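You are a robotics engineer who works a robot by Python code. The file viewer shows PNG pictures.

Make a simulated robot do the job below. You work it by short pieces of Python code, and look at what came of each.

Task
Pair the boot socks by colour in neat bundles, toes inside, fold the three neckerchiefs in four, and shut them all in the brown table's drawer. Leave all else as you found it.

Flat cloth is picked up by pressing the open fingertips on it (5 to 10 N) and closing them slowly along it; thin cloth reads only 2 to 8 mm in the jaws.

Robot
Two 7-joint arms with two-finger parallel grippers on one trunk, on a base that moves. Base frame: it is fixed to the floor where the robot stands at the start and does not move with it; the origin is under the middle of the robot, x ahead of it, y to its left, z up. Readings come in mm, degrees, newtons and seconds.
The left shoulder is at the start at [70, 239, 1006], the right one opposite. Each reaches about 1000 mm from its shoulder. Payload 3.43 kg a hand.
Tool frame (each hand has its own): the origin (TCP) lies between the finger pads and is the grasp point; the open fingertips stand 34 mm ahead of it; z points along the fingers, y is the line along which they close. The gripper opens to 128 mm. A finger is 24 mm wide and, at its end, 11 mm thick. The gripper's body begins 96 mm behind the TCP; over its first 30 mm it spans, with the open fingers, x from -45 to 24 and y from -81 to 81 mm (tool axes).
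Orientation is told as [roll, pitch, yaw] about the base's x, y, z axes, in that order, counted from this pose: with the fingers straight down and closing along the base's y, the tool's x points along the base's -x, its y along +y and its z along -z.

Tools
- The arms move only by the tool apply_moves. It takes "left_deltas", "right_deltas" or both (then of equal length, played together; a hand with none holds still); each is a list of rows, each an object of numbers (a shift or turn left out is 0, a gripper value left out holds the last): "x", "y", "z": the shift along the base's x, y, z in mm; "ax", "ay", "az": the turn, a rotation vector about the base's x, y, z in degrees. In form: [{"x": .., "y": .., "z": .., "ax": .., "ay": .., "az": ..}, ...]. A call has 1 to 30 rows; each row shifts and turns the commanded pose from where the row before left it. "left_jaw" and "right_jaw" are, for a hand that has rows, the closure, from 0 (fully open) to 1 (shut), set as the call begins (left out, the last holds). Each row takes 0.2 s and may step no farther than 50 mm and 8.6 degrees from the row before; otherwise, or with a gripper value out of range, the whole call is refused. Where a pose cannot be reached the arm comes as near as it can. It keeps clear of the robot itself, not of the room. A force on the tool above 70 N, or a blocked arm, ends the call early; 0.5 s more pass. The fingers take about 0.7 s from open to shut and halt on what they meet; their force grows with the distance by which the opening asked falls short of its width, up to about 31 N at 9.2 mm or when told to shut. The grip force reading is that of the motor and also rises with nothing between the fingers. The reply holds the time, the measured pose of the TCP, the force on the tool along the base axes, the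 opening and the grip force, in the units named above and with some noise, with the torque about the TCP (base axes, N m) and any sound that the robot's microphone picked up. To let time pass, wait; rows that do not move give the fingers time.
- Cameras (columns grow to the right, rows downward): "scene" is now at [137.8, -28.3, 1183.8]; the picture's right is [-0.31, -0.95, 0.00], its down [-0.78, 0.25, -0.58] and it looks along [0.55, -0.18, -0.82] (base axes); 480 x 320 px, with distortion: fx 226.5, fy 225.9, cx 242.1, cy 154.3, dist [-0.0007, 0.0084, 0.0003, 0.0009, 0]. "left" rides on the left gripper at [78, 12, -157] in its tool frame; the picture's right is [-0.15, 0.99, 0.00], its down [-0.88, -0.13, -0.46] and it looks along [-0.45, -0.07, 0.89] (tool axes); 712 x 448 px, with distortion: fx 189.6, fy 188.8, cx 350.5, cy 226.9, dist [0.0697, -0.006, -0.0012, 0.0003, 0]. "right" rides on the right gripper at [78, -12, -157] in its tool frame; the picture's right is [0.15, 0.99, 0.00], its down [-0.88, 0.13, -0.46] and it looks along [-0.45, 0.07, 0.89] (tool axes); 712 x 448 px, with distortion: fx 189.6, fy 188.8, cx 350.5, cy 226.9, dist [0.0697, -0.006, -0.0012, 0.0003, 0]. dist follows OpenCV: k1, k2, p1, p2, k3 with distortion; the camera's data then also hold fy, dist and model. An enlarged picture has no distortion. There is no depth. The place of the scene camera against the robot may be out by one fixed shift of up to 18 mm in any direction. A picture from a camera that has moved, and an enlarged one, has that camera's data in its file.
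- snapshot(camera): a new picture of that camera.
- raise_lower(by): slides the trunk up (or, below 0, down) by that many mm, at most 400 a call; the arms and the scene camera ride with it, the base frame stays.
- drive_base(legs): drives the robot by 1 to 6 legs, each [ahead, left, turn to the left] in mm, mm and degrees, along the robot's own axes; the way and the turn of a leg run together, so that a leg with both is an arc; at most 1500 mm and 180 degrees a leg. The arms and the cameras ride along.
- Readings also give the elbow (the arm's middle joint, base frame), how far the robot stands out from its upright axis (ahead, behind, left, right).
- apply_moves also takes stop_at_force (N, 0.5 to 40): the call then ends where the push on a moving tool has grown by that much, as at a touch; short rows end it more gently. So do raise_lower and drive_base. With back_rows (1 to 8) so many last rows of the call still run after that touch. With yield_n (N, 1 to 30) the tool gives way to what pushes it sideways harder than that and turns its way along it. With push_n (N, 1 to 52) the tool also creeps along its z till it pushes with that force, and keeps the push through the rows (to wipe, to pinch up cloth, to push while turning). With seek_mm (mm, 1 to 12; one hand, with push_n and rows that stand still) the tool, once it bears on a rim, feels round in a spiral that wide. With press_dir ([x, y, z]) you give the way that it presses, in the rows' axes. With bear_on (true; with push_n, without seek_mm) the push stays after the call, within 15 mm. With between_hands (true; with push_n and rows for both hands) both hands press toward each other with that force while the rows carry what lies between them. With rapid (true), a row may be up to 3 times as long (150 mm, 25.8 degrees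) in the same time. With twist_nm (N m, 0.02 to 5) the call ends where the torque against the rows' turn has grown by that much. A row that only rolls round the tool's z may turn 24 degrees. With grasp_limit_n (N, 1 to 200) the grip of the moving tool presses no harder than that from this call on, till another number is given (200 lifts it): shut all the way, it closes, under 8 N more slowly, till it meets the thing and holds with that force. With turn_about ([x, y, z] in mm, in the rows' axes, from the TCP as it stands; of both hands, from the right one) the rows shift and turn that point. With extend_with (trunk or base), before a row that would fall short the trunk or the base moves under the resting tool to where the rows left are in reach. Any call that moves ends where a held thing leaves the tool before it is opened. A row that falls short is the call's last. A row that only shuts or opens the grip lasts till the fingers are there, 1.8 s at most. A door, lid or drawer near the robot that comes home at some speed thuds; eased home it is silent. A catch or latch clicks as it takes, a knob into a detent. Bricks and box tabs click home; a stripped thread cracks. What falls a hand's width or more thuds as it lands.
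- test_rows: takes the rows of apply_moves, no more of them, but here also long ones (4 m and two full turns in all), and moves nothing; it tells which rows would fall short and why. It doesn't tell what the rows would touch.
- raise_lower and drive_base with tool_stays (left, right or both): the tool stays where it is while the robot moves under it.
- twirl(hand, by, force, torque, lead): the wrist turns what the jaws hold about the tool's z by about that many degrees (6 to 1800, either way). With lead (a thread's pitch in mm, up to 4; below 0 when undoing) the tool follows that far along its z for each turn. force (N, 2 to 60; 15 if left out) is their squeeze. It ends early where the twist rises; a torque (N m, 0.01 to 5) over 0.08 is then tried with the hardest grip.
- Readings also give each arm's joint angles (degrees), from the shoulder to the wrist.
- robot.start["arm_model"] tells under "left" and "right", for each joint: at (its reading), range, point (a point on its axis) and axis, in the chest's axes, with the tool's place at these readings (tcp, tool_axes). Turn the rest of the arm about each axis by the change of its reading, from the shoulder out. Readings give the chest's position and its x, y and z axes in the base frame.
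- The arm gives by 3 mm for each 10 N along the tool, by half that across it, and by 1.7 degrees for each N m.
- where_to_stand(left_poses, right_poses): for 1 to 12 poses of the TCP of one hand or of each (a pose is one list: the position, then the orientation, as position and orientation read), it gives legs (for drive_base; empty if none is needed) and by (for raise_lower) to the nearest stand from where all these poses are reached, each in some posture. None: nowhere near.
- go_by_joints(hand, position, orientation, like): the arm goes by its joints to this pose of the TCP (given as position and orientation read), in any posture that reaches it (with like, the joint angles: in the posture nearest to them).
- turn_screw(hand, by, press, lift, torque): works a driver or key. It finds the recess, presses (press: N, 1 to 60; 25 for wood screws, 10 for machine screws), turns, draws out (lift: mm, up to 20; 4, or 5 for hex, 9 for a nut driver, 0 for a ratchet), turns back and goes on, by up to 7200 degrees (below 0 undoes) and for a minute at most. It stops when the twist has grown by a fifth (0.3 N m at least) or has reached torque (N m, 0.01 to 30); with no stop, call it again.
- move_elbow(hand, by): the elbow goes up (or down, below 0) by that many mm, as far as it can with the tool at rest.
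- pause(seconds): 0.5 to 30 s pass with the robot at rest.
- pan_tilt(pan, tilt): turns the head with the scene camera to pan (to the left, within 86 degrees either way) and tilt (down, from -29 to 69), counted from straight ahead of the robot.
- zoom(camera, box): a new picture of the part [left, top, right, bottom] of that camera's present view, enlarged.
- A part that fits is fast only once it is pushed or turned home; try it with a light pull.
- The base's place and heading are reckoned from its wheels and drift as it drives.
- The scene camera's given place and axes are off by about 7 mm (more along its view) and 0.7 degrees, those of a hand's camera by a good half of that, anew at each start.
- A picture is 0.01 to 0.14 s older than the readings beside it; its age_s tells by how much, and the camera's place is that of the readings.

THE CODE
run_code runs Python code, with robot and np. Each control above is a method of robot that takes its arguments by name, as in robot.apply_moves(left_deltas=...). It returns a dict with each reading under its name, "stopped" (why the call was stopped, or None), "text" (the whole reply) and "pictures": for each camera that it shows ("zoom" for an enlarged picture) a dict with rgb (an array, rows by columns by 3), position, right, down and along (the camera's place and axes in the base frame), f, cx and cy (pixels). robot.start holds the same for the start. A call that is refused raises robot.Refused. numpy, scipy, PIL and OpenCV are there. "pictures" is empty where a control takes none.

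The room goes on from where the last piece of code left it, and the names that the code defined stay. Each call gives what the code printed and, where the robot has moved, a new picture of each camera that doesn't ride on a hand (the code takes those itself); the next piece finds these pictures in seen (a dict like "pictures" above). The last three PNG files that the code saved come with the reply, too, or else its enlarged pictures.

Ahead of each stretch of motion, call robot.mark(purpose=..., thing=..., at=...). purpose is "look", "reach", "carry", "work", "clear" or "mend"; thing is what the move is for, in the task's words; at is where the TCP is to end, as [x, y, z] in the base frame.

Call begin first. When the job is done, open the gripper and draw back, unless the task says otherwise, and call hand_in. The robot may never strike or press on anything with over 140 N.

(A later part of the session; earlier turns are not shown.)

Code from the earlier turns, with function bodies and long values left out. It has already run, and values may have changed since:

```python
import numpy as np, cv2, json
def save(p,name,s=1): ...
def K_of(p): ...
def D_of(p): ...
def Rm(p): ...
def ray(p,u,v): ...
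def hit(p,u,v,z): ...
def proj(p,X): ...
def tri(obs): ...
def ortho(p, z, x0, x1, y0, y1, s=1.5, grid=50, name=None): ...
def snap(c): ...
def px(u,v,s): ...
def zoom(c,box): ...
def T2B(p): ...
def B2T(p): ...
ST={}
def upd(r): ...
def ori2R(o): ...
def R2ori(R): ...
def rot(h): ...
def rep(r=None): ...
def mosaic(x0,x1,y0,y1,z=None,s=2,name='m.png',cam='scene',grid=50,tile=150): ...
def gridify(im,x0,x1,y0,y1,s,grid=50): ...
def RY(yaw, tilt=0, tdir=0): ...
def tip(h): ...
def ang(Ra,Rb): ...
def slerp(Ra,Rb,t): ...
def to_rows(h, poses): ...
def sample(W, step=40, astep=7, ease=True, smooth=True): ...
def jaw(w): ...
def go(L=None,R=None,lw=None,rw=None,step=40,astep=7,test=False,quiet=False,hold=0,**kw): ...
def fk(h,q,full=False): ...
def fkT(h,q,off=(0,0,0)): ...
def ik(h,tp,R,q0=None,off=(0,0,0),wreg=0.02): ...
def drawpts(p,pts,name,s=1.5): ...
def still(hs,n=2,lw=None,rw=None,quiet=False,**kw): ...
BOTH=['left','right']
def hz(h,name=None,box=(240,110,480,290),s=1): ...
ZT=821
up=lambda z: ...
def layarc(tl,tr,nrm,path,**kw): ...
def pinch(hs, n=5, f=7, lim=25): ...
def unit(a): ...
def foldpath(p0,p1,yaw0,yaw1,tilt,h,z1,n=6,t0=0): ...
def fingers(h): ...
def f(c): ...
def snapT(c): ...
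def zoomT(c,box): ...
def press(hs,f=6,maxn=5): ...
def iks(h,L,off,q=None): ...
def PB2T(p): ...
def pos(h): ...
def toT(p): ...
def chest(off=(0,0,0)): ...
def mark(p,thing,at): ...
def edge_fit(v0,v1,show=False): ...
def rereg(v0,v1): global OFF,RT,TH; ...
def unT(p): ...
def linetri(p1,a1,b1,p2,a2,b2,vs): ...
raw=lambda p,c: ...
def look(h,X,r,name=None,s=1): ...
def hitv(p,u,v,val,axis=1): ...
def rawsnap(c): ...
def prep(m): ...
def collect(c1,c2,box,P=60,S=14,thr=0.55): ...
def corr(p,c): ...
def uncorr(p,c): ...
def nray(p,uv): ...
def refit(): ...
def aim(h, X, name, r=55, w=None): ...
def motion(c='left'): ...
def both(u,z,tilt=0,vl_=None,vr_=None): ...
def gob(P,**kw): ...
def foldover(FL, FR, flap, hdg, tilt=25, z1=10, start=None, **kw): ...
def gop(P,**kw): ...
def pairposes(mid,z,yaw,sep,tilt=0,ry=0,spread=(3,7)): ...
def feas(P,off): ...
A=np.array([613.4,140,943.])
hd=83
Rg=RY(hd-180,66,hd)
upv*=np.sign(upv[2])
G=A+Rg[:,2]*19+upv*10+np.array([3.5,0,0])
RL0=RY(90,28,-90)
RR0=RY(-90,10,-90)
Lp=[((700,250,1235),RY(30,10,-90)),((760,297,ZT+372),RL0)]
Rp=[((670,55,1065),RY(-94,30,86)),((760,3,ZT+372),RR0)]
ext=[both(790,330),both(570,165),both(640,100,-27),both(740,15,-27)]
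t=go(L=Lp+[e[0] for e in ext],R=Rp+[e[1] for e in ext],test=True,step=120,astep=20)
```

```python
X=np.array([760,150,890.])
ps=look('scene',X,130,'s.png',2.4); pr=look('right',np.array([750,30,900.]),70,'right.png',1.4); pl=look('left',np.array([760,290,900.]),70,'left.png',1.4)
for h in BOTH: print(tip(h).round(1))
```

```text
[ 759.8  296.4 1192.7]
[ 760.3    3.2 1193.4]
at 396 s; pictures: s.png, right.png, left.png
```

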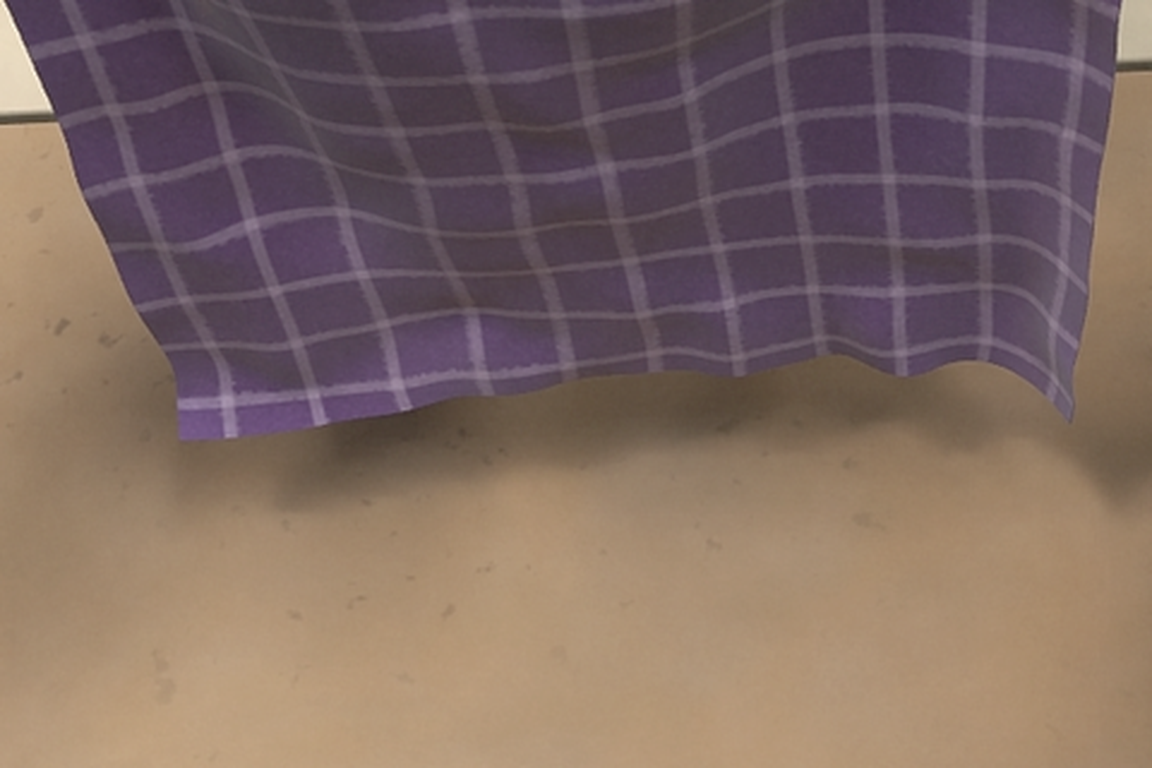

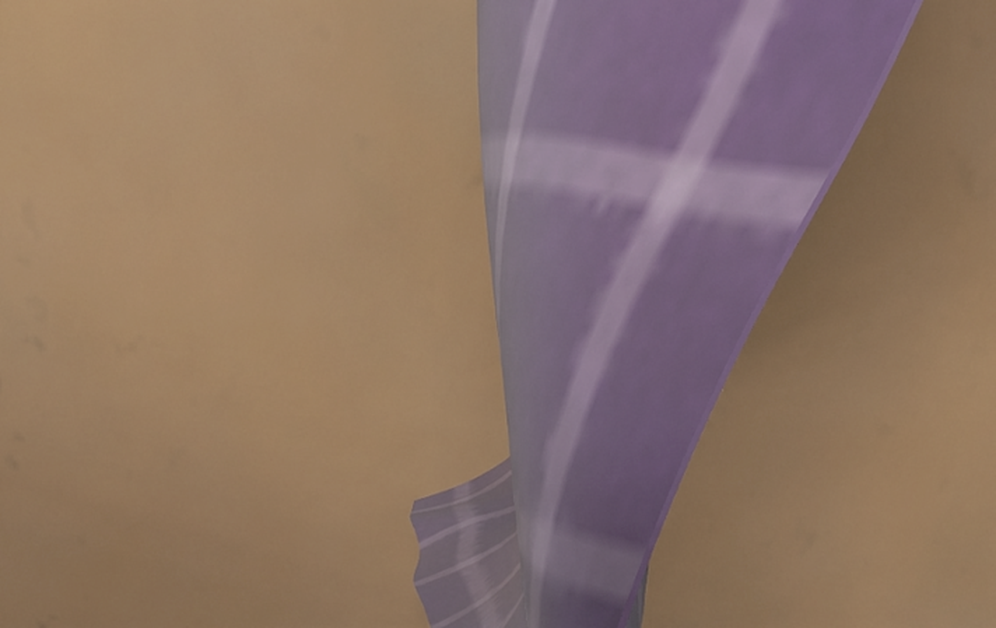

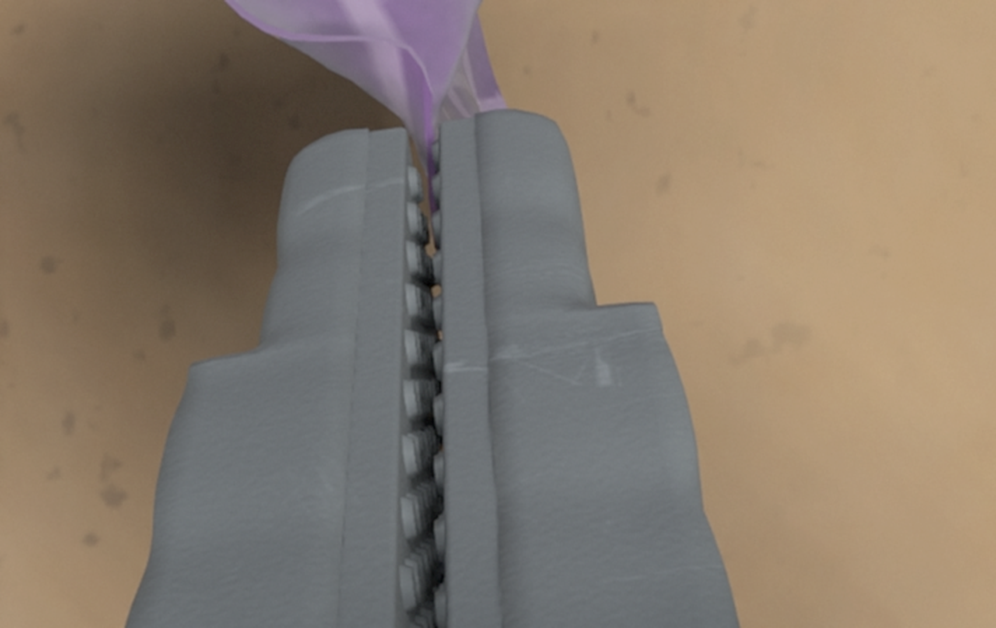

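```python
vl=301; vr=0
def gob2(P,dzR=-6,**kw):
    E=[both(*p) for p in P]
    return go(L=[(np.array(e[0],float),e[1]) for e in E],R=[(np.array(e[1-1+1-1+0] if False else e2[0],float)+up(dzR),e2[1]) for e,e2 in [(x[0],x[1]) for x in E]],**kw) if False else go(L=[(np.array(e[0][0],float),e[0][1]) for e in E],R=[(np.array(e[1][0],float)+up(dzR),e[1][1]) for e in E],**kw)
def gob2(P,dzR=-6,**kw):
    E=[both(*p) for p in P]
    return go(L=[(np.array(e[0][0],float),e[0][1]) for e in E],R=[(np.array(e[1][0],float)+up(dzR),e[1][1]) for e in E],**kw)
Pa=[(680,360),(595,340)]
Pb=[(600,328),(630,313),(690,287),(740,235),(780,165)]
Pf=[(735,135,12),(660,85,22),(615,16,27)]
t=gob2(Pa+Pb+Pf,test=True,step=60)
```

```text
13 rows: every row is in reach
at 396 s; pictures: scene
```

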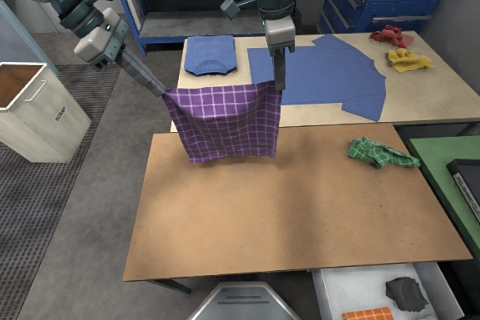

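```python
mark('work','purple neckerchief',(595,0,ZT+370))
r=gob2(Pa,step=20,hold=3)
X=np.array([595,150,980.])
look('scene',X,250,'s.png',2); 
ps=snapT('scene')
```

```text
> left joints allow a turn about the tool's z of: [330.0, -20.0]
  > right joints allow a turn about the tool's z of: [190.0, -180.0]
left [ 595.4  316.9 1191.1] [ 0.6 28.  90.1] F [ 2.  -2.7  2.3] w 1.4 g 22.6 q [123, 63, -127, 136, 108, -49, 154] elb [ 453.  724. 1487.]
right [ 595.3    5.1 1188.6] [ -0.  -10.3 -89.8] F [ 0.6 -0.6  0.5] w 1.8 g 30.6 q [128, 16, -127, 127, -70, 62, -1] elb [ 555. -222. 1624.]
t 399.1 chest [ 164.  131. 1383.] base [111.9, 170.5, 14.4]
at 400 s; pictures: scene, s.png
```

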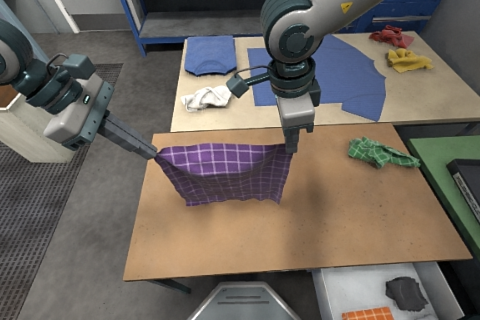

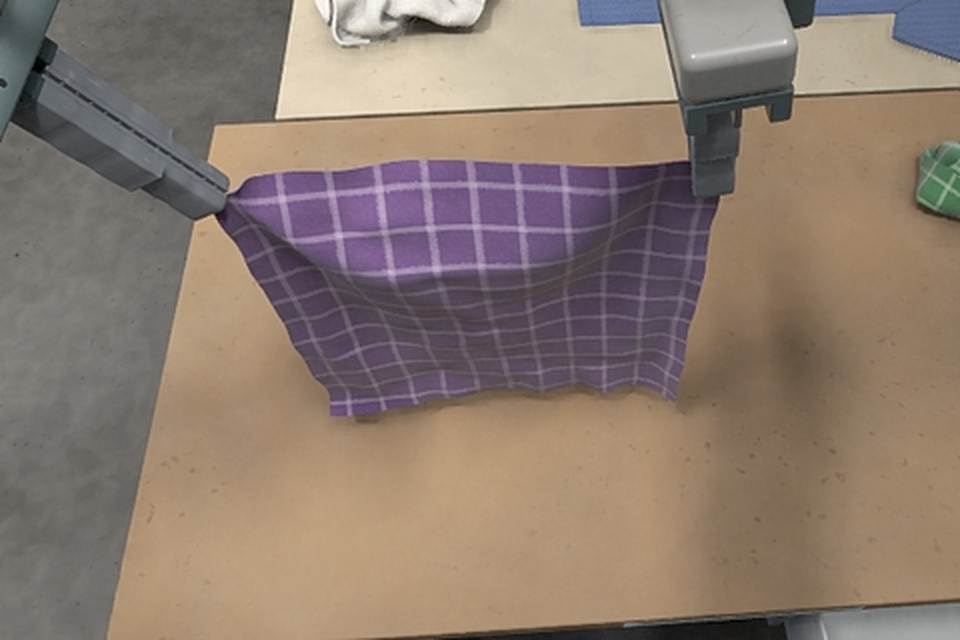

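```python
vl=303; vr=-1
Pb=[(610,326),(640,312),(695,286),(745,235),(785,168)]
mark('work','purple neckerchief',(785,0,ZT+200))
r=gob2(Pb,step=22,hold=2)
mosaic(540,840,-50,350,z=ZT+2,s=2.5,cam='scene',name='s.png',grid=25)
```

```text
> left joints allow a turn about the tool's z of: [300.0, -60.0]
  > right joints allow a turn about the tool's z of: [200.0, -150.0]
left [ 784.4  319.6 1019.2] [-0.2 28.2 90.1] F [ 1.1 -2.1  1.4] w 1.4 g 22.8 q [94, 47, -120, 96, 115, -42, 126] elb [ 567.  645. 1387.]
right [ 784.9    5.4 1016.4] [  0.   -9.8 -89.9] F [ 0.3 -0.4  0.5] w 1.8 g 31.3 q [100, 12, -127, 88, -82, 65, -22] elb [ 634. -199. 1435.]
t 402.8 chest [ 165.  131. 1383.] base [111.9, 170.5, 14.4]
at 403 s; pictures: scene, s.png
```

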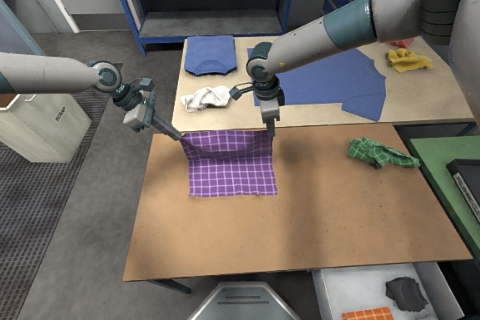

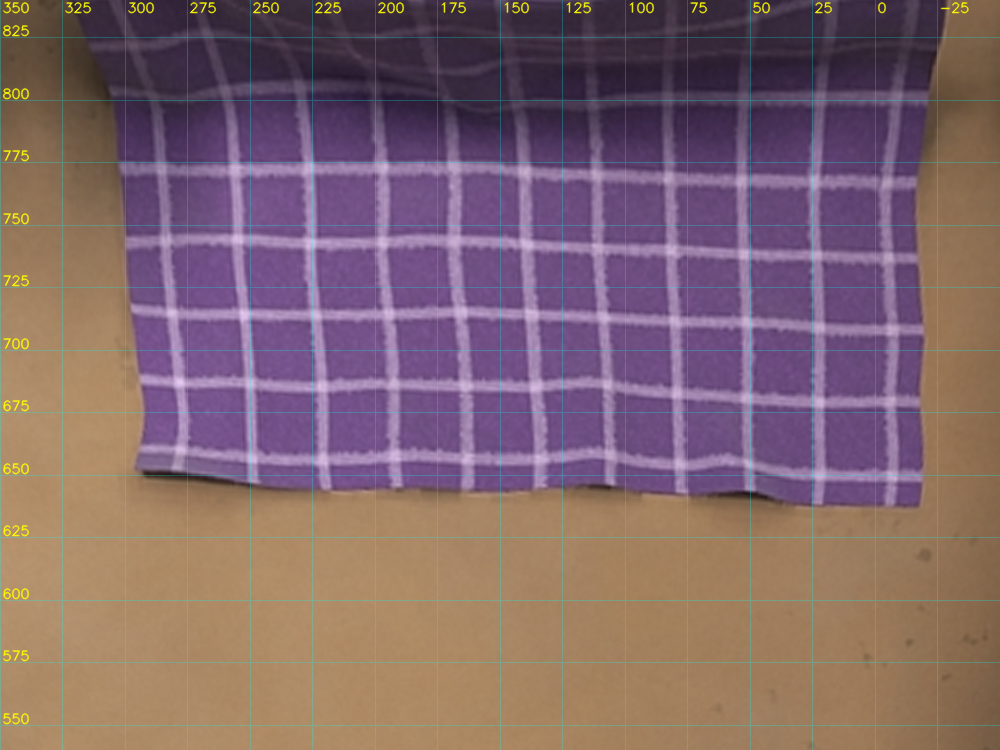

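```python
def Ry_(deg):
    a=np.radians(deg); return np.array([[np.cos(a),0,-np.sin(a)],[0,1,0],[np.sin(a),0,np.cos(a)]])
print(np.round(Ry_(27)@RL0-both(700,10,27)[0][1],3).max())
arc=[(745,134,12,0.3),(690,86,22,0.7),(661,42,26,0.95),(650,15,27,1.0)]
Lp=[(np.array([u,303+(291-303)*k,ZT+z]),Ry_(t)@RL0) for u,z,t,k in arc]
Rp=[(np.array([u,-1+(-13+1)*k,ZT+z-6+3*k]),Ry_(t)@RR0) for u,z,t,k in arc]
t=go(L=Lp,R=Rp,test=True)
if 'every row' in str(t):
    mark('work','purple neckerchief',(635,-13,ZT+42))
    r=go(L=Lp,R=Rp,step=22,hold=1)
    mosaic(590,850,-60,340,z=ZT+4,s=2.5,cam='scene',name='s.png',grid=25)
    hz('left','left.png'); hz('right','right.png')
```

```text
0.0
7 rows: every row is in reach
  > left joints allow a turn about the tool's z of: [360.0, -100.0]
  > right joints allow a turn about the tool's z of: [170.0, -220.0]
left [636.  306.4 863.1] [-30.3  24.8  76.3] F [ 2.2 -2.7  1.5] w 1.4 g 23.0 q [38, 58, -86, 119, 22, -36, 169] elb [ 416.  704. 1185.]
right [634.6  -7.  862.4] [ 27.4  -8.6 -94.9] F [-0.7  0.4  1. ] w 1.8 g 31.0 q [75, 17, -131, 117, -148, 81, 32] elb [ 609. -235. 1258.]
t 406.6 chest [ 163.  131. 1383.] base [111.9, 170.5, 14.4]
at 407 s; pictures: scene, s.png, left.png, right.png
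```

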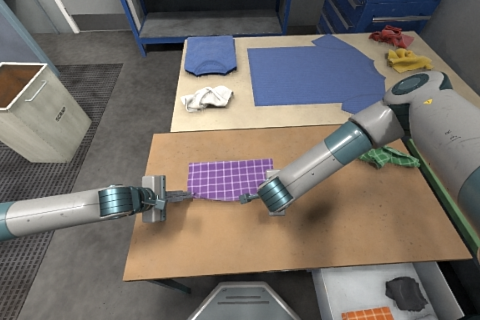

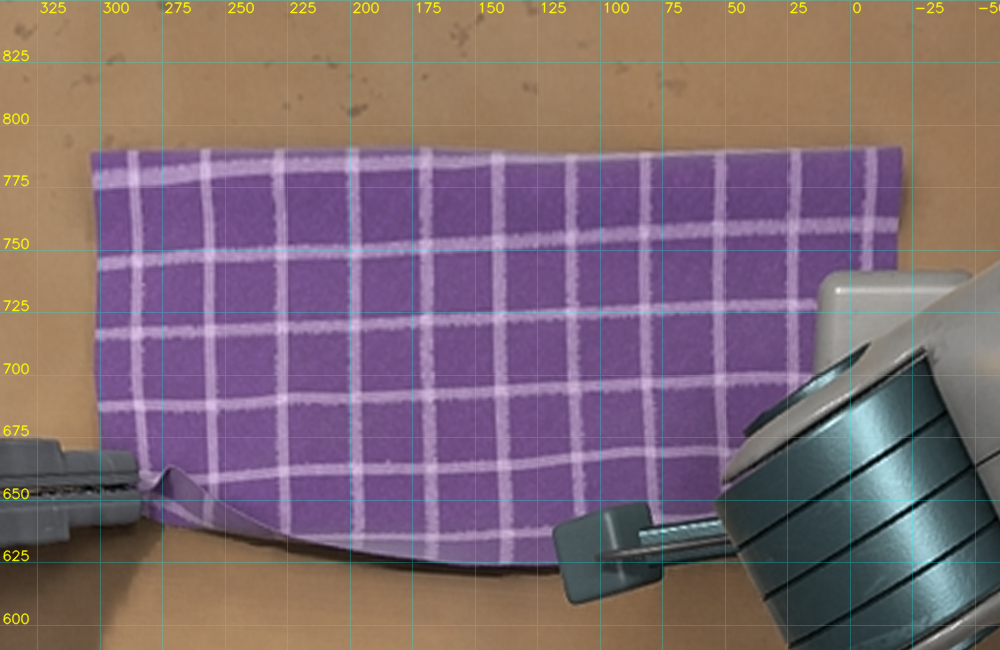

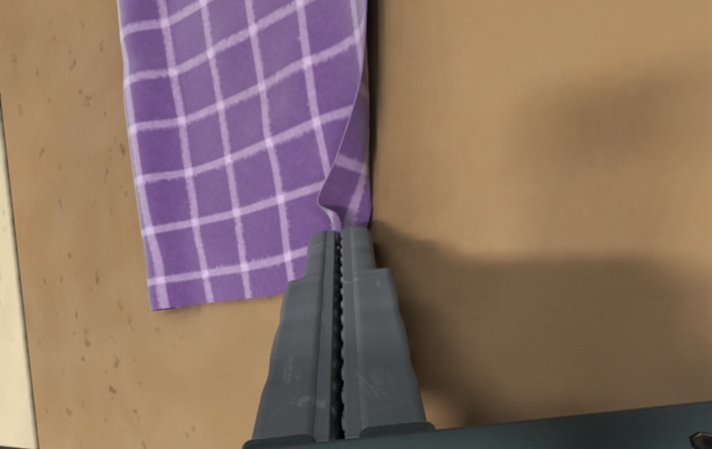

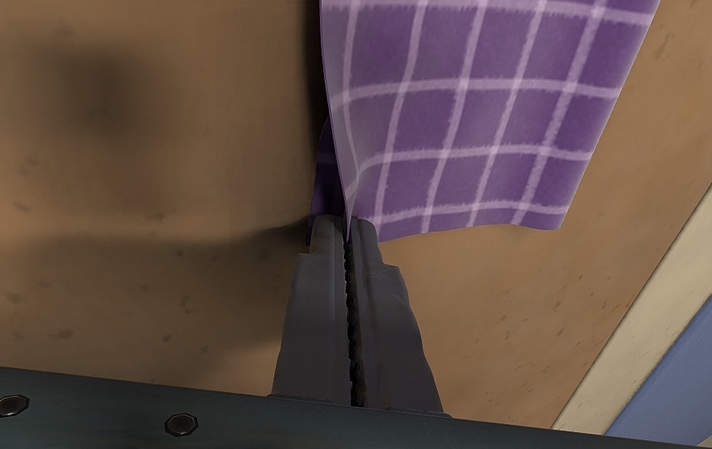

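```python
arcL=[(690,75,24),(745,125,14),(705,82,22),(680,40,26),(671,15,27)]
arcR=[(682,72,24),(738,120,14),(695,78,22),(666,37,26),(656,12,27)]
Lp=[(np.array([u,292,ZT+z]),Ry_(t)@RL0) for u,z,t in arcL]
Rp=[(np.array([u,-12,ZT+z]),Ry_(t)@RR0) for u,z,t in arcR]
t=go(L=Lp,R=Rp,test=True)
if 'every row' in str(t):
    mark('mend','purple neckerchief',(641,-6,ZT+42))
    r=go(L=Lp,R=Rp,step=22,hold=1)
    mosaic(590,850,-60,340,z=ZT+4,s=2.5,cam='scene',name='s.png',grid=25)
    hz('left','left.png'); hz('right','right.png')
```

```text
9 rows: every row is in reach
  > left joints allow a turn about the tool's z of: [360.0, -100.0]
  > right joints allow a turn about the tool's z of: [180.0, -220.0]
left [657.4 308.2 862.2] [-29.9  24.7  76.5] F [ 1.7 -2.8  1.4] w 1.4 g 22.9 q [31, 56, -73, 116, 31, -38, 156] elb [ 400.  697. 1161.]
right [641.2  -6.5 863.2] [ 27.1  -8.8 -94.6] F [-0.9 -0.3  1.2] w 1.8 g 30.6 q [76, 17, -131, 116, -147, 80, 32] elb [ 611. -234. 1263.]
t 410.1 chest [ 163.  131. 1383.] base [111.9, 170.5, 14.4]
at 410 s; pictures: scene, s.png, left.png, right.png
```

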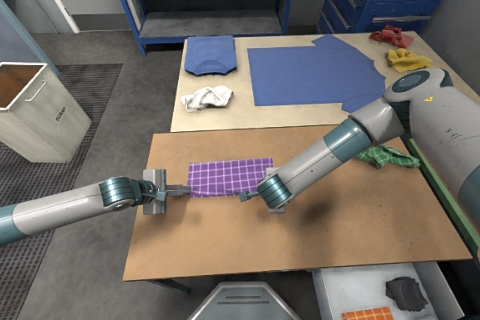

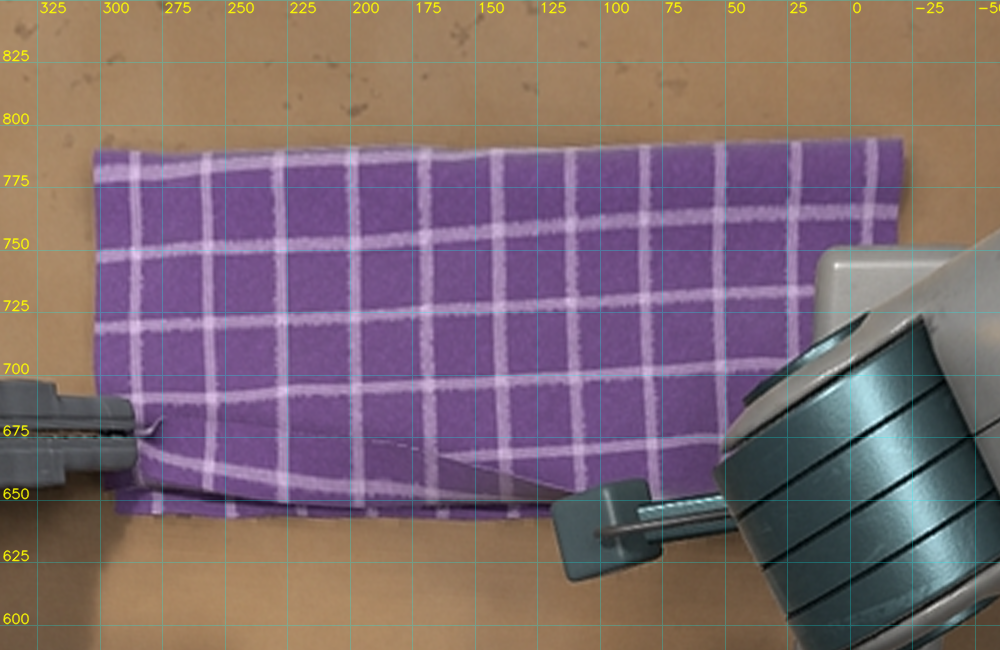

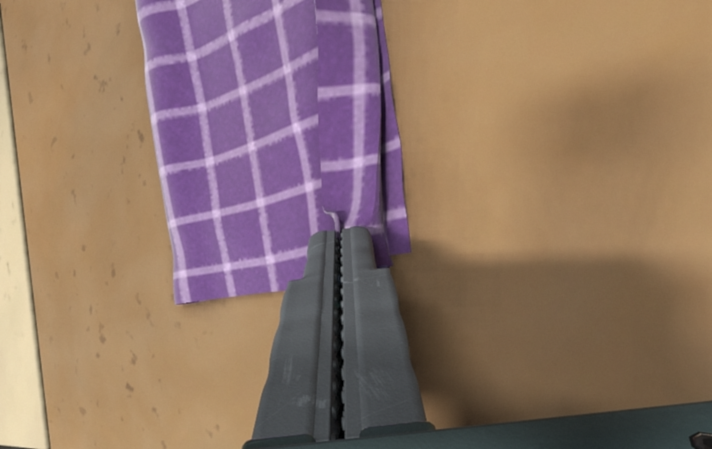

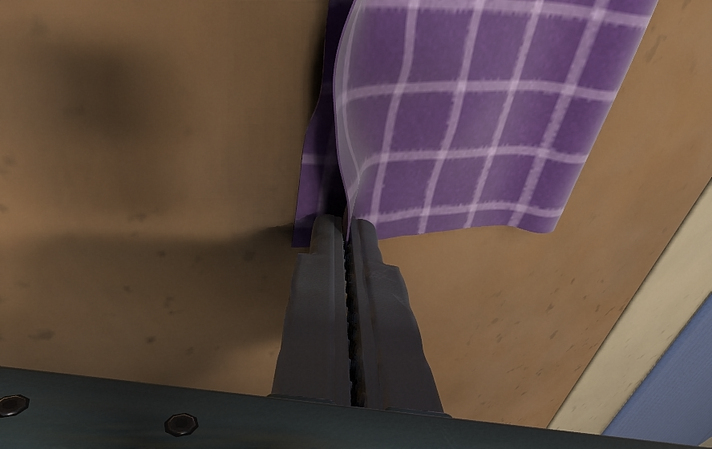

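```python
arcL=[(705,85,22),(765,135,8),(818,132,0),(770,126,12),(736,111,22),(698,75,33),(681,38,38),(678,17,38)]
arcR=[(695,90,22),(760,145,8),(815,146,0),(765,143,12),(725,127,22),(680,86,33),(660,42,38),(657,14,38)]
Lp=[(np.array([u,293,ZT+z]),Ry_(t)@RL0) for u,z,t in arcL]
Rp=[(np.array([u,-12,ZT+z]),Ry_(t)@RR0) for u,z,t in arcR]
t=go(L=Lp,R=Rp,test=True,step=22)
if 'every row' in str(t):
    mark('mend','purple neckerchief',(636,-6,ZT+42))
    r=go(L=Lp,R=Rp,step=22,hold=1)
    mosaic(590,850,-60,340,z=ZT+4,s=2.5,cam='scene',name='s.png',grid=25)
    hz('left','left.png'); hz('right','right.png')
```

```text
22 rows: every row is in reach
  > left joints allow a turn about the tool's z of: [360.0, -100.0]
  > right joints allow a turn about the tool's z of: [140.0, -220.0]
left [659.7 308.9 862. ] [-41.3  21.3  71.9] F [ 2.2 -2.4  1.4] w 1.4 g 22.6 q [13, 52, -55, 117, 19, -37, 150] elb [ 338.  685. 1114.]
right [636.1  -6.1 861.6] [ 38.4  -8.3 -96.2] F [-1.4 -0.   1. ] w 1.8 g 31.0 q [74, 13, -137, 117, -158, 89, 42] elb [ 612. -208. 1245.]
t 415.2 chest [ 163.  131. 1384.] base [111.9, 170.5, 14.4]
at 416 s; pictures: scene, s.png, left.png, right.png
```

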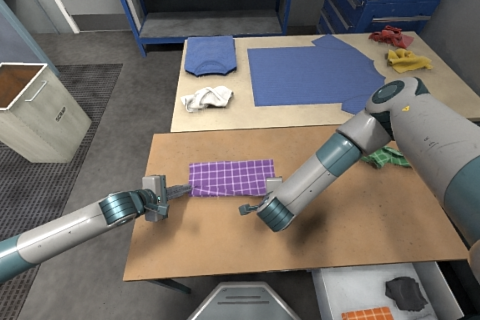

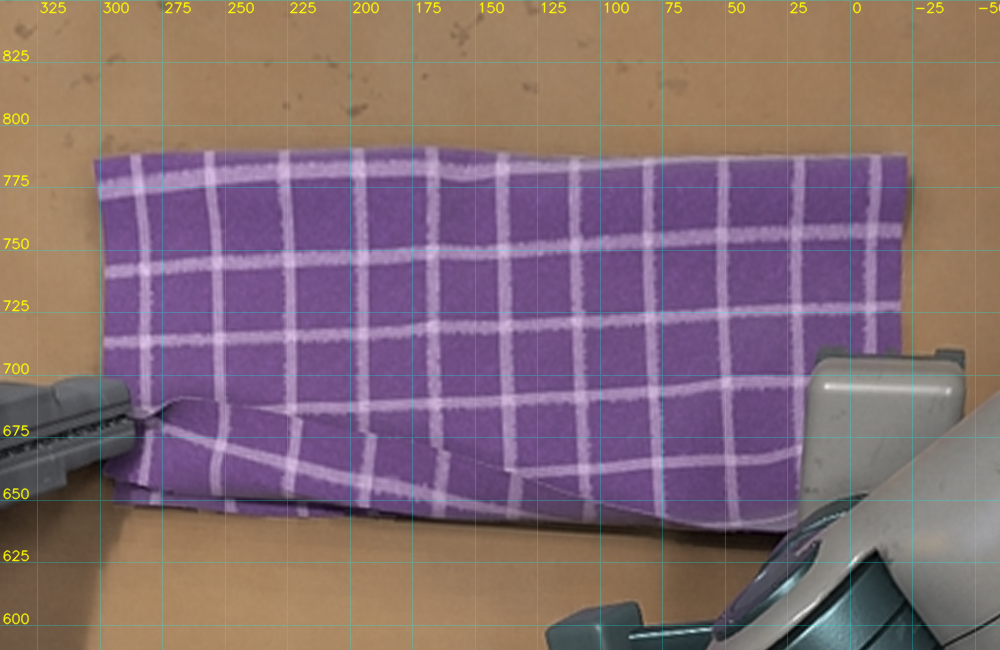

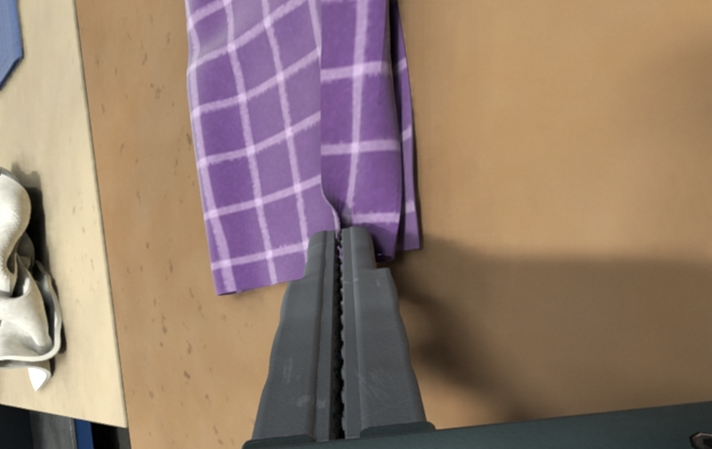

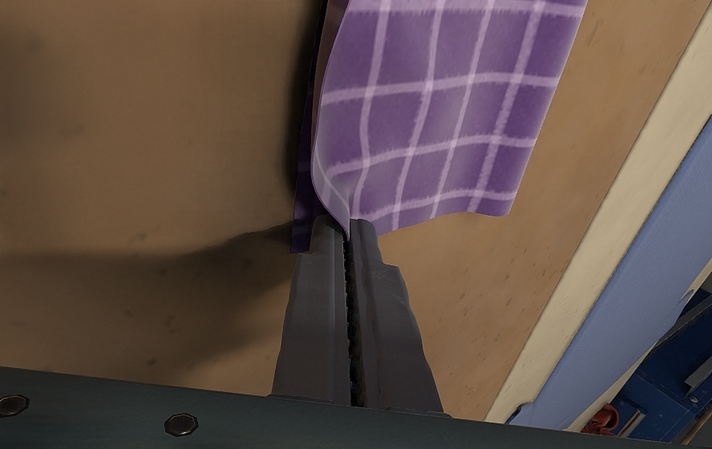

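```python
arcL=[(715,105,25),(790,168,8),(850,156,0),(872,126,-5)]
arcR=[(705,98,25),(785,152,8),(843,146,0),(864,121,-5)]
Lp=[(np.array([u,295,ZT+z]),Ry_(t)@RL0) for u,z,t in arcL]
Rp=[(np.array([u,-9,ZT+z]),Ry_(t)@RR0) for u,z,t in arcR]
t=go(L=Lp,R=Rp,test=True,step=22)
if 'every row' in str(t):
    mark('mend','purple neckerchief',(867,-3,ZT+154))
    r=go(L=Lp,R=Rp,step=22,hold=1)
    mosaic(590,900,-60,340,z=ZT+2,s=2.5,cam='scene',name='s.png',grid=25)
    hz('left','left.png'); hz('right','right.png')
```

```text
15 rows: every row is in reach
  > left joints allow a turn about the tool's z of: [280.0, -50.0]
  > right joints allow a turn about the tool's z of: [220.0, -120.0]
left [875.3 311.2 976.7] [ 5.5 27.8 92.7] F [ 1.2 -2.2  2.9] w 1.4 g 22.9 q [59, 33, -59, 66, 88, -80, 118] elb [ 578.  560. 1205.]
right [867.7  -3.4 974.8] [ -4.5  -9.6 -89.1] F [-0.2 -0.7  0.3] w 1.8 g 30.7 q [86, 8, -117, 58, -82, 75, -43] elb [ 642. -162. 1345.]
t 420.3 chest [ 166.  131. 1385.] base [111.9, 170.5, 14.4]
at 422 s; pictures: scene, s.png, left.png, right.png
```

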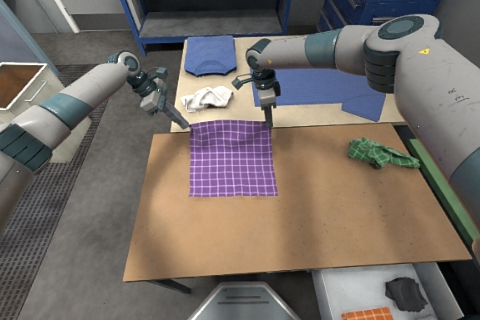

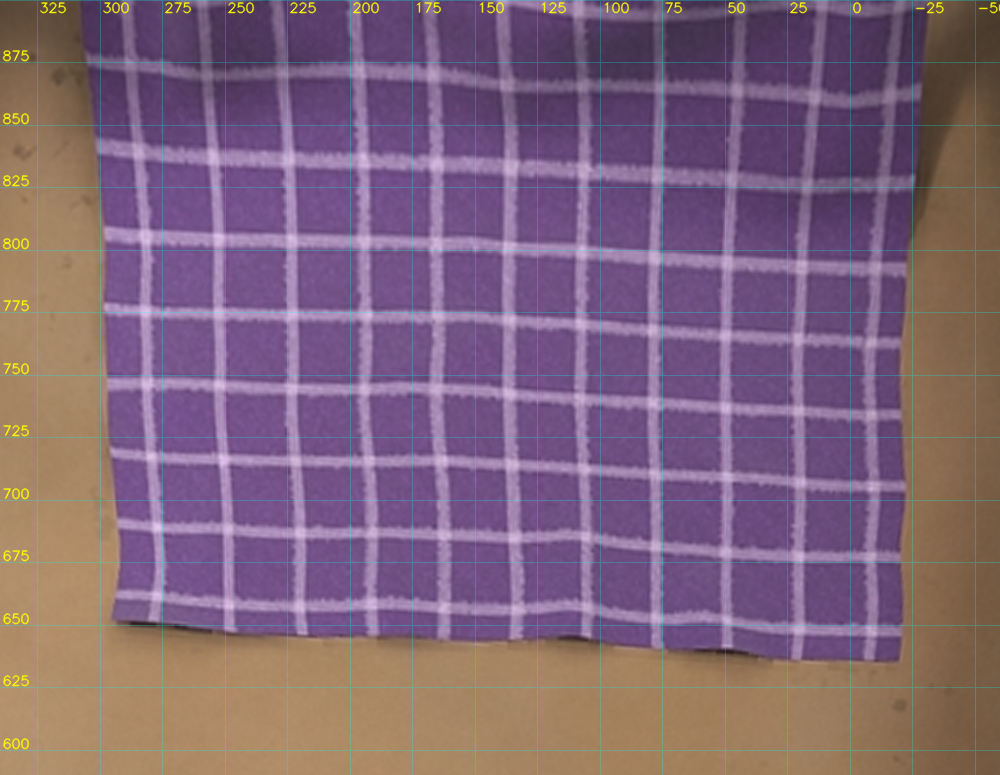

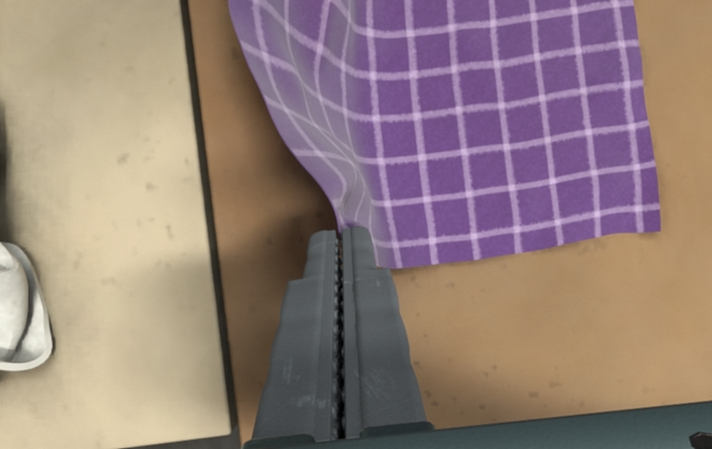

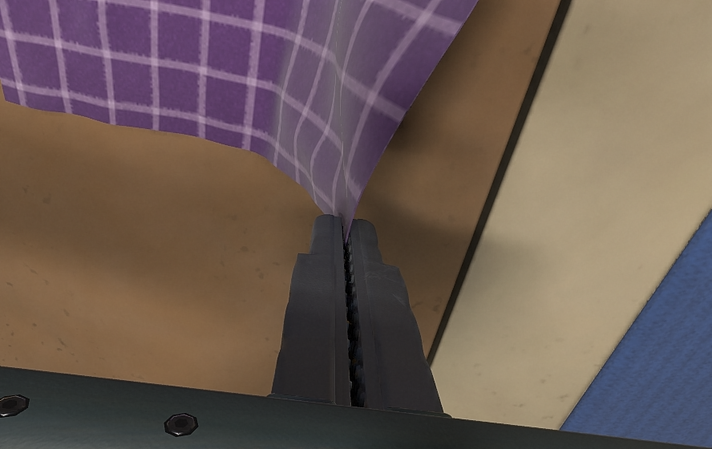

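```python
arcL=[(838,132,0,295),(805,139,5,295),(744,134,18,294),(703,106,28,292),(674,65,35,290),(663,30,38,289),(662,17,38,289)]
arcR=[(828,128,0,-9),(792,135,5,-9),(733,129,18,-10),(693,103,28,-12),(665,63,35,-14),(655,28,38,-15),(654,14,38,-15)]
Lp=[(np.array([u,v,ZT+z]),Ry_(t)@RL0) for u,z,t,v in arcL]
Rp=[(np.array([u,v,ZT+z]),Ry_(t)@RR0) for u,z,t,v in arcR]
t=go(L=Lp,R=Rp,test=True,step=22)
if 'every row' in str(t):
    mark('work','purple neckerchief',(633,-9,ZT+42))
    r=go(L=Lp,R=Rp,step=22,hold=1)
    mosaic(590,850,-60,340,z=ZT+4,s=2.5,cam='scene',name='s.png',grid=25)
    hz('left','left.png'); hz('right','right.png')
```

```text
15 rows: every row is in reach
  > left joints allow a turn about the tool's z of: [360.0, -100.0]
  > right joints allow a turn about the tool's z of: [140.0, -220.0]
left [642.8 305.5 861.8] [-41.3  21.9  71.8] F [ 2.1 -4.7  0.4] w 1.1 g 22.1 q [10, 53, -54, 119, 17, -38, 150] elb [ 324.  686. 1109.]
right [632.1  -8.6 861.8] [ 38.1  -7.9 -96.6] F [-1.5  0.3  0.8] w 1.8 g 31.0 q [74, 14, -136, 118, -159, 89, 43] elb [ 611. -212. 1243.]
t 428.8 chest [ 163.  131. 1382.] base [111.9, 170.5, 14.4]
at 430 s; pictures: scene, s.png, left.png, right.png
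```

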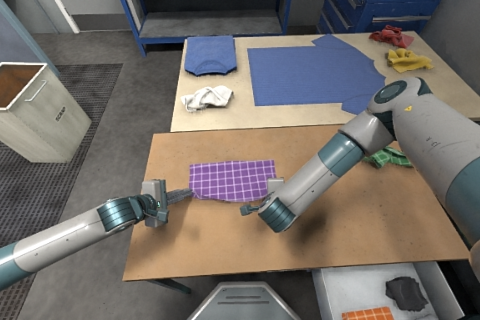

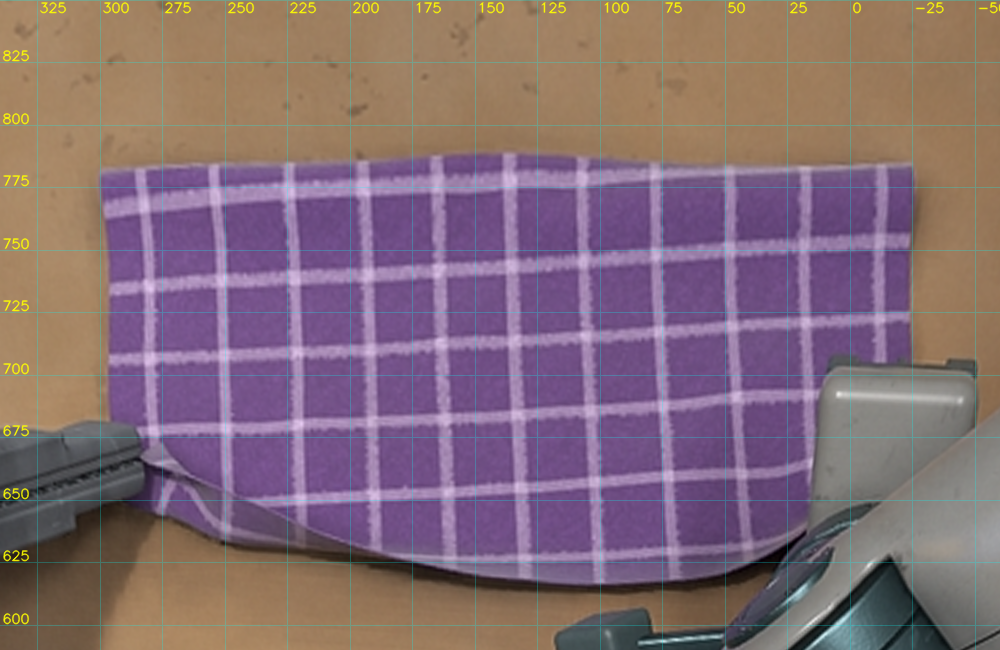

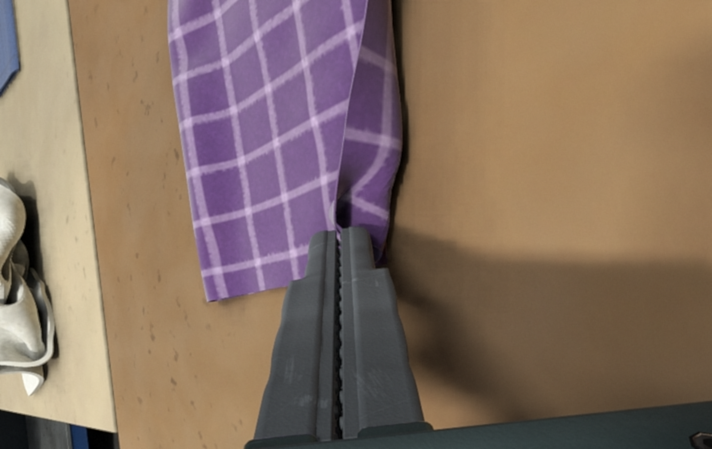

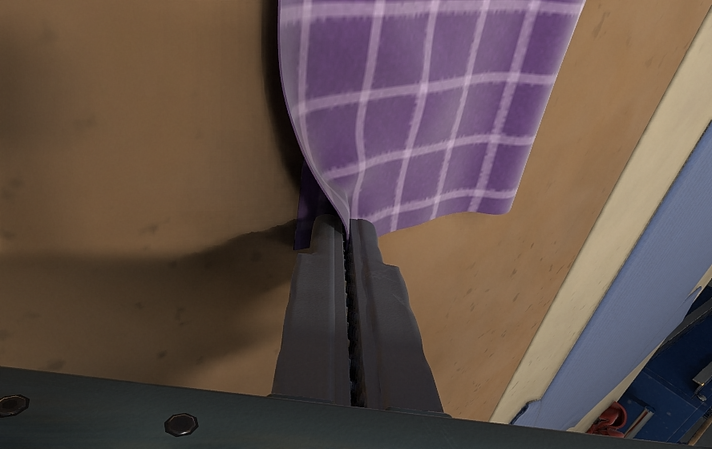

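```python
r=robot.pause(seconds=0.5); upd(r); print(ST['left_width'],ST['left_force'],ST['right_force'])
hz('left','left.png',box=(315,200,405,260))
look('scene',tip('left'),35,'s.png',2)
mosaic(600,820,-50,120,z=ZT+3,s=3.5,cam='right',name='right.png',grid=25)
```

```text
0.7 [2.6, -2.5, 1.2] [-1.4, -0.1, 1.2]
at 434 s; pictures: scene, left.png, s.png, right.png
```

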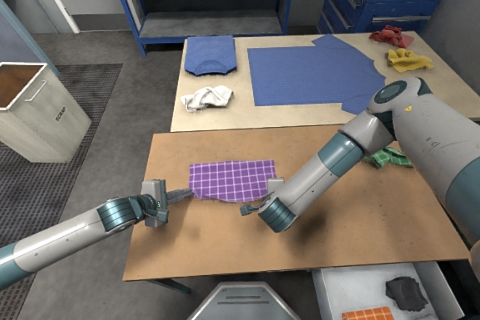

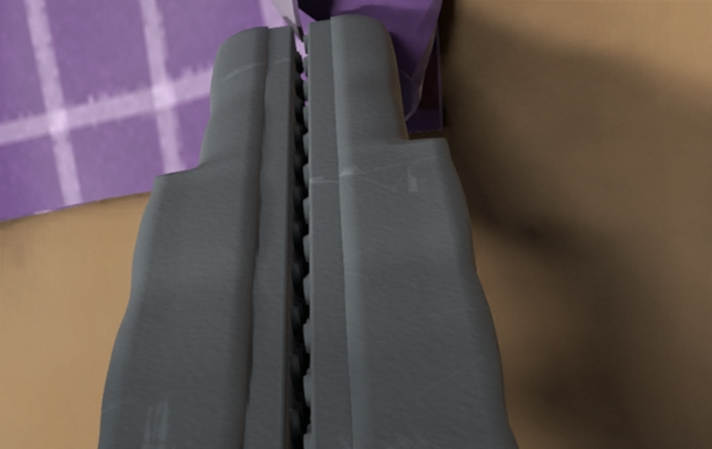

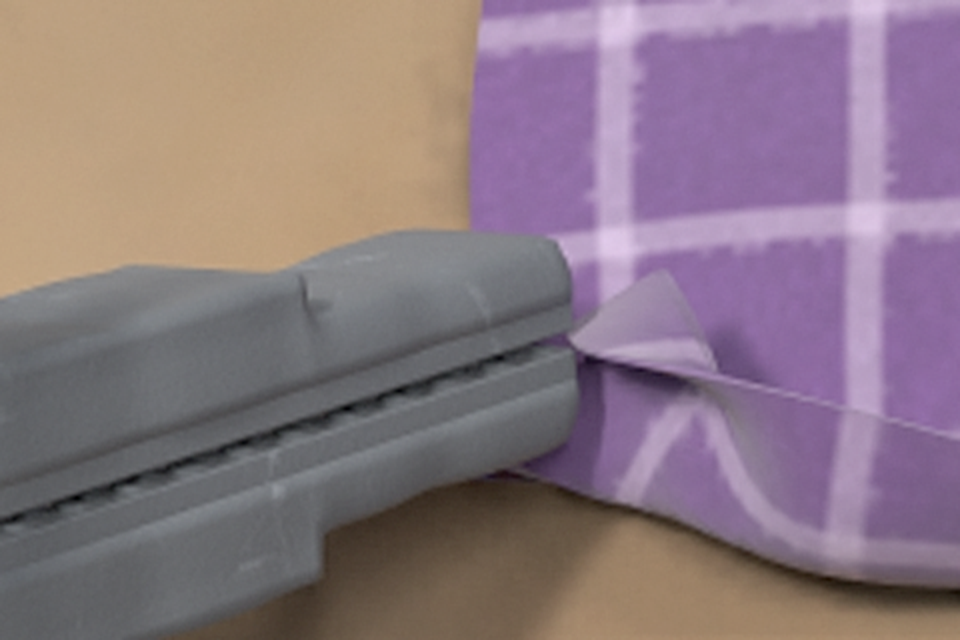

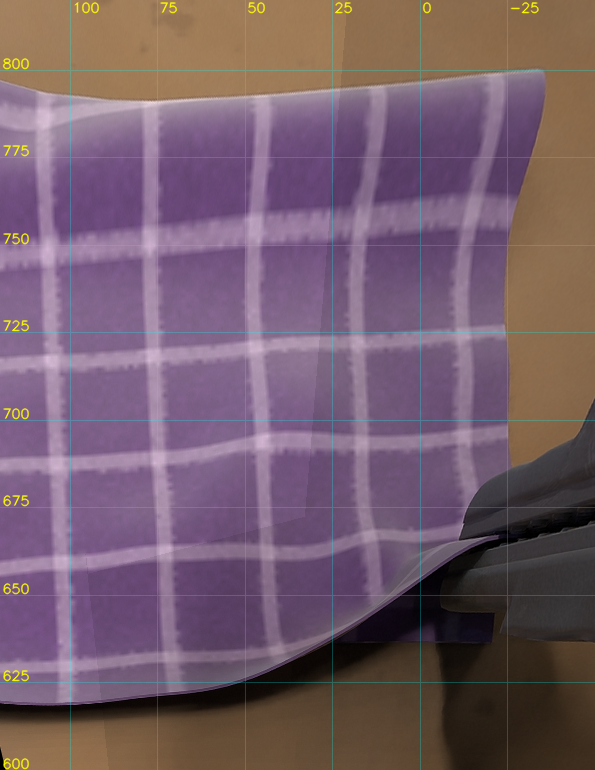

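```python
X=tip('left')+np.array([0,-18,0])
pl=look('left',X,32,'left.png',1.4); ps=look('scene',X,40,'s.png',2); pr=look('right',X,40,'right.png',1.4)
print(tip('left'))
```

```text
Traceback (most recent call last):
  File "code143", line 2, in <module>
    pl=look('left',X,32,'left.png',1.4); ps=look('scene',X,40,'s.png',2); pr=look('right',X,40,'right.png',1.4)
                                                                             ~~~~^^^^^^^^^^^^^^^^^^^^^^^^^^^^^^
  File "code54", line 3, in look
    q=zoomT(h,[max(0,c[0]-k*W/H),max(0,c[1]-k),min(W,c[0]+k*W/H),min(H,c[1]+k)])
  File "code22", line 15, in zoomT
    def zoomT(c,box): return corr(toT(zoom(c,box)),CAL[c])
                                      ~~~~^^^^^^^
  File "code5", line 1, in zoom
    def zoom(c,box): return robot.zoom(camera=c,box=[int(b) for b in box])['pictures']['zoom']
                            ~~~~~~~~~~^^^^^^^^^^^^^^^^^^^^^^^^^^^^^^^^^^^^
Refused: -9669 is not a number from 0 to 712
at 434 s; pictures: left.png, s.png
```

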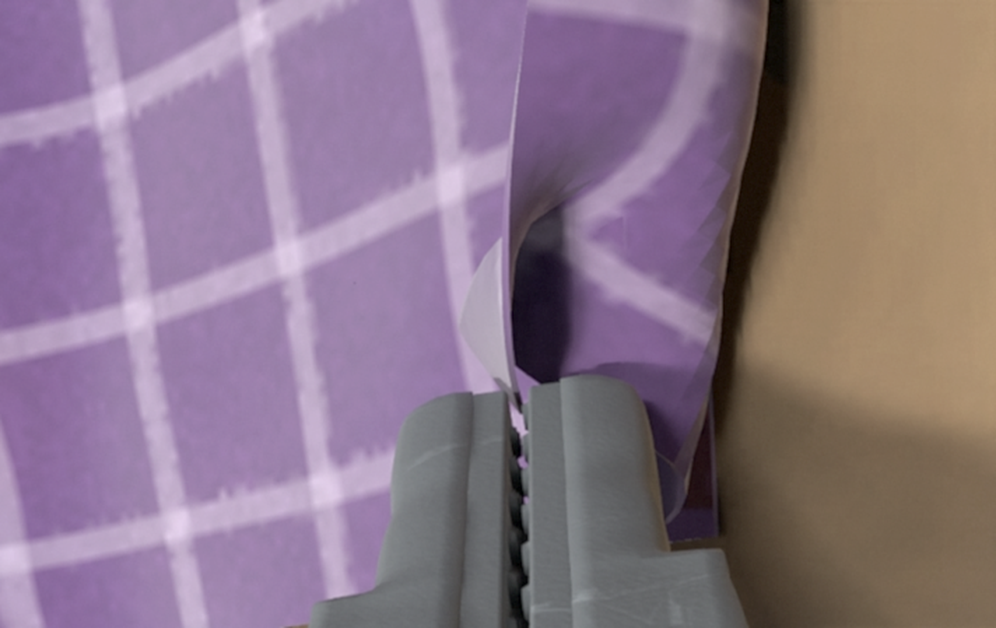

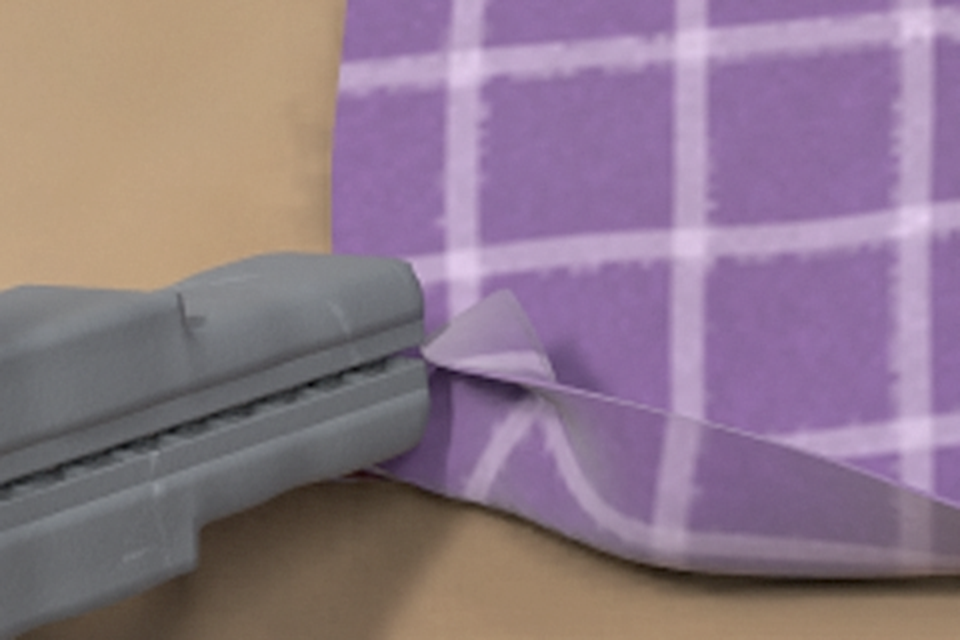

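```python
Rl=Ry_(38)@RL0
Lp=[((645,286,ZT+27),Rl),((620,284,ZT+24),Rl),((605,284,ZT+15),Rl)]
Lq=[((596,288,ZT+28),Ry_(30)@RY(90,22,-90)),((612,284,ZT+42),RY(90,2,0))]
t=go(L=Lp+Lq,test=True)
if 'every row' in str(t):
    mark('mend','purple neckerchief',(586,300,ZT+40))
    r=go(L=Lp,step=14,hold=1)
    hz('left','left.png'); mosaic(580,820,180,340,z=ZT+3,s=3.5,cam='scene',name='s.png',grid=25)
```

```text
10 rows: every row is in reach
  > left joints allow a turn about the tool's z of: [360.0, -100.0]
left [587. 300. 860.] [-41.7  21.9  71.6] F [ 2.  -3.1  1.2] w 0.7 g 31.3 q [-1, 52, -48, 125, 10, -39, 150] elb [ 273.  687. 1099.]
right [632.2  -9.  861.8] [ 38.1  -7.9 -96.6] F [-1.6  0.2  1.1] w 1.8 g 30.8 q [74, 14, -136, 118, -159, 89, 43] elb [ 611. -212. 1244.]
t 435.6 chest [ 163.  131. 1382.] base [111.9, 170.5, 14.4]
at 436 s; pictures: scene, left.png, s.png
```

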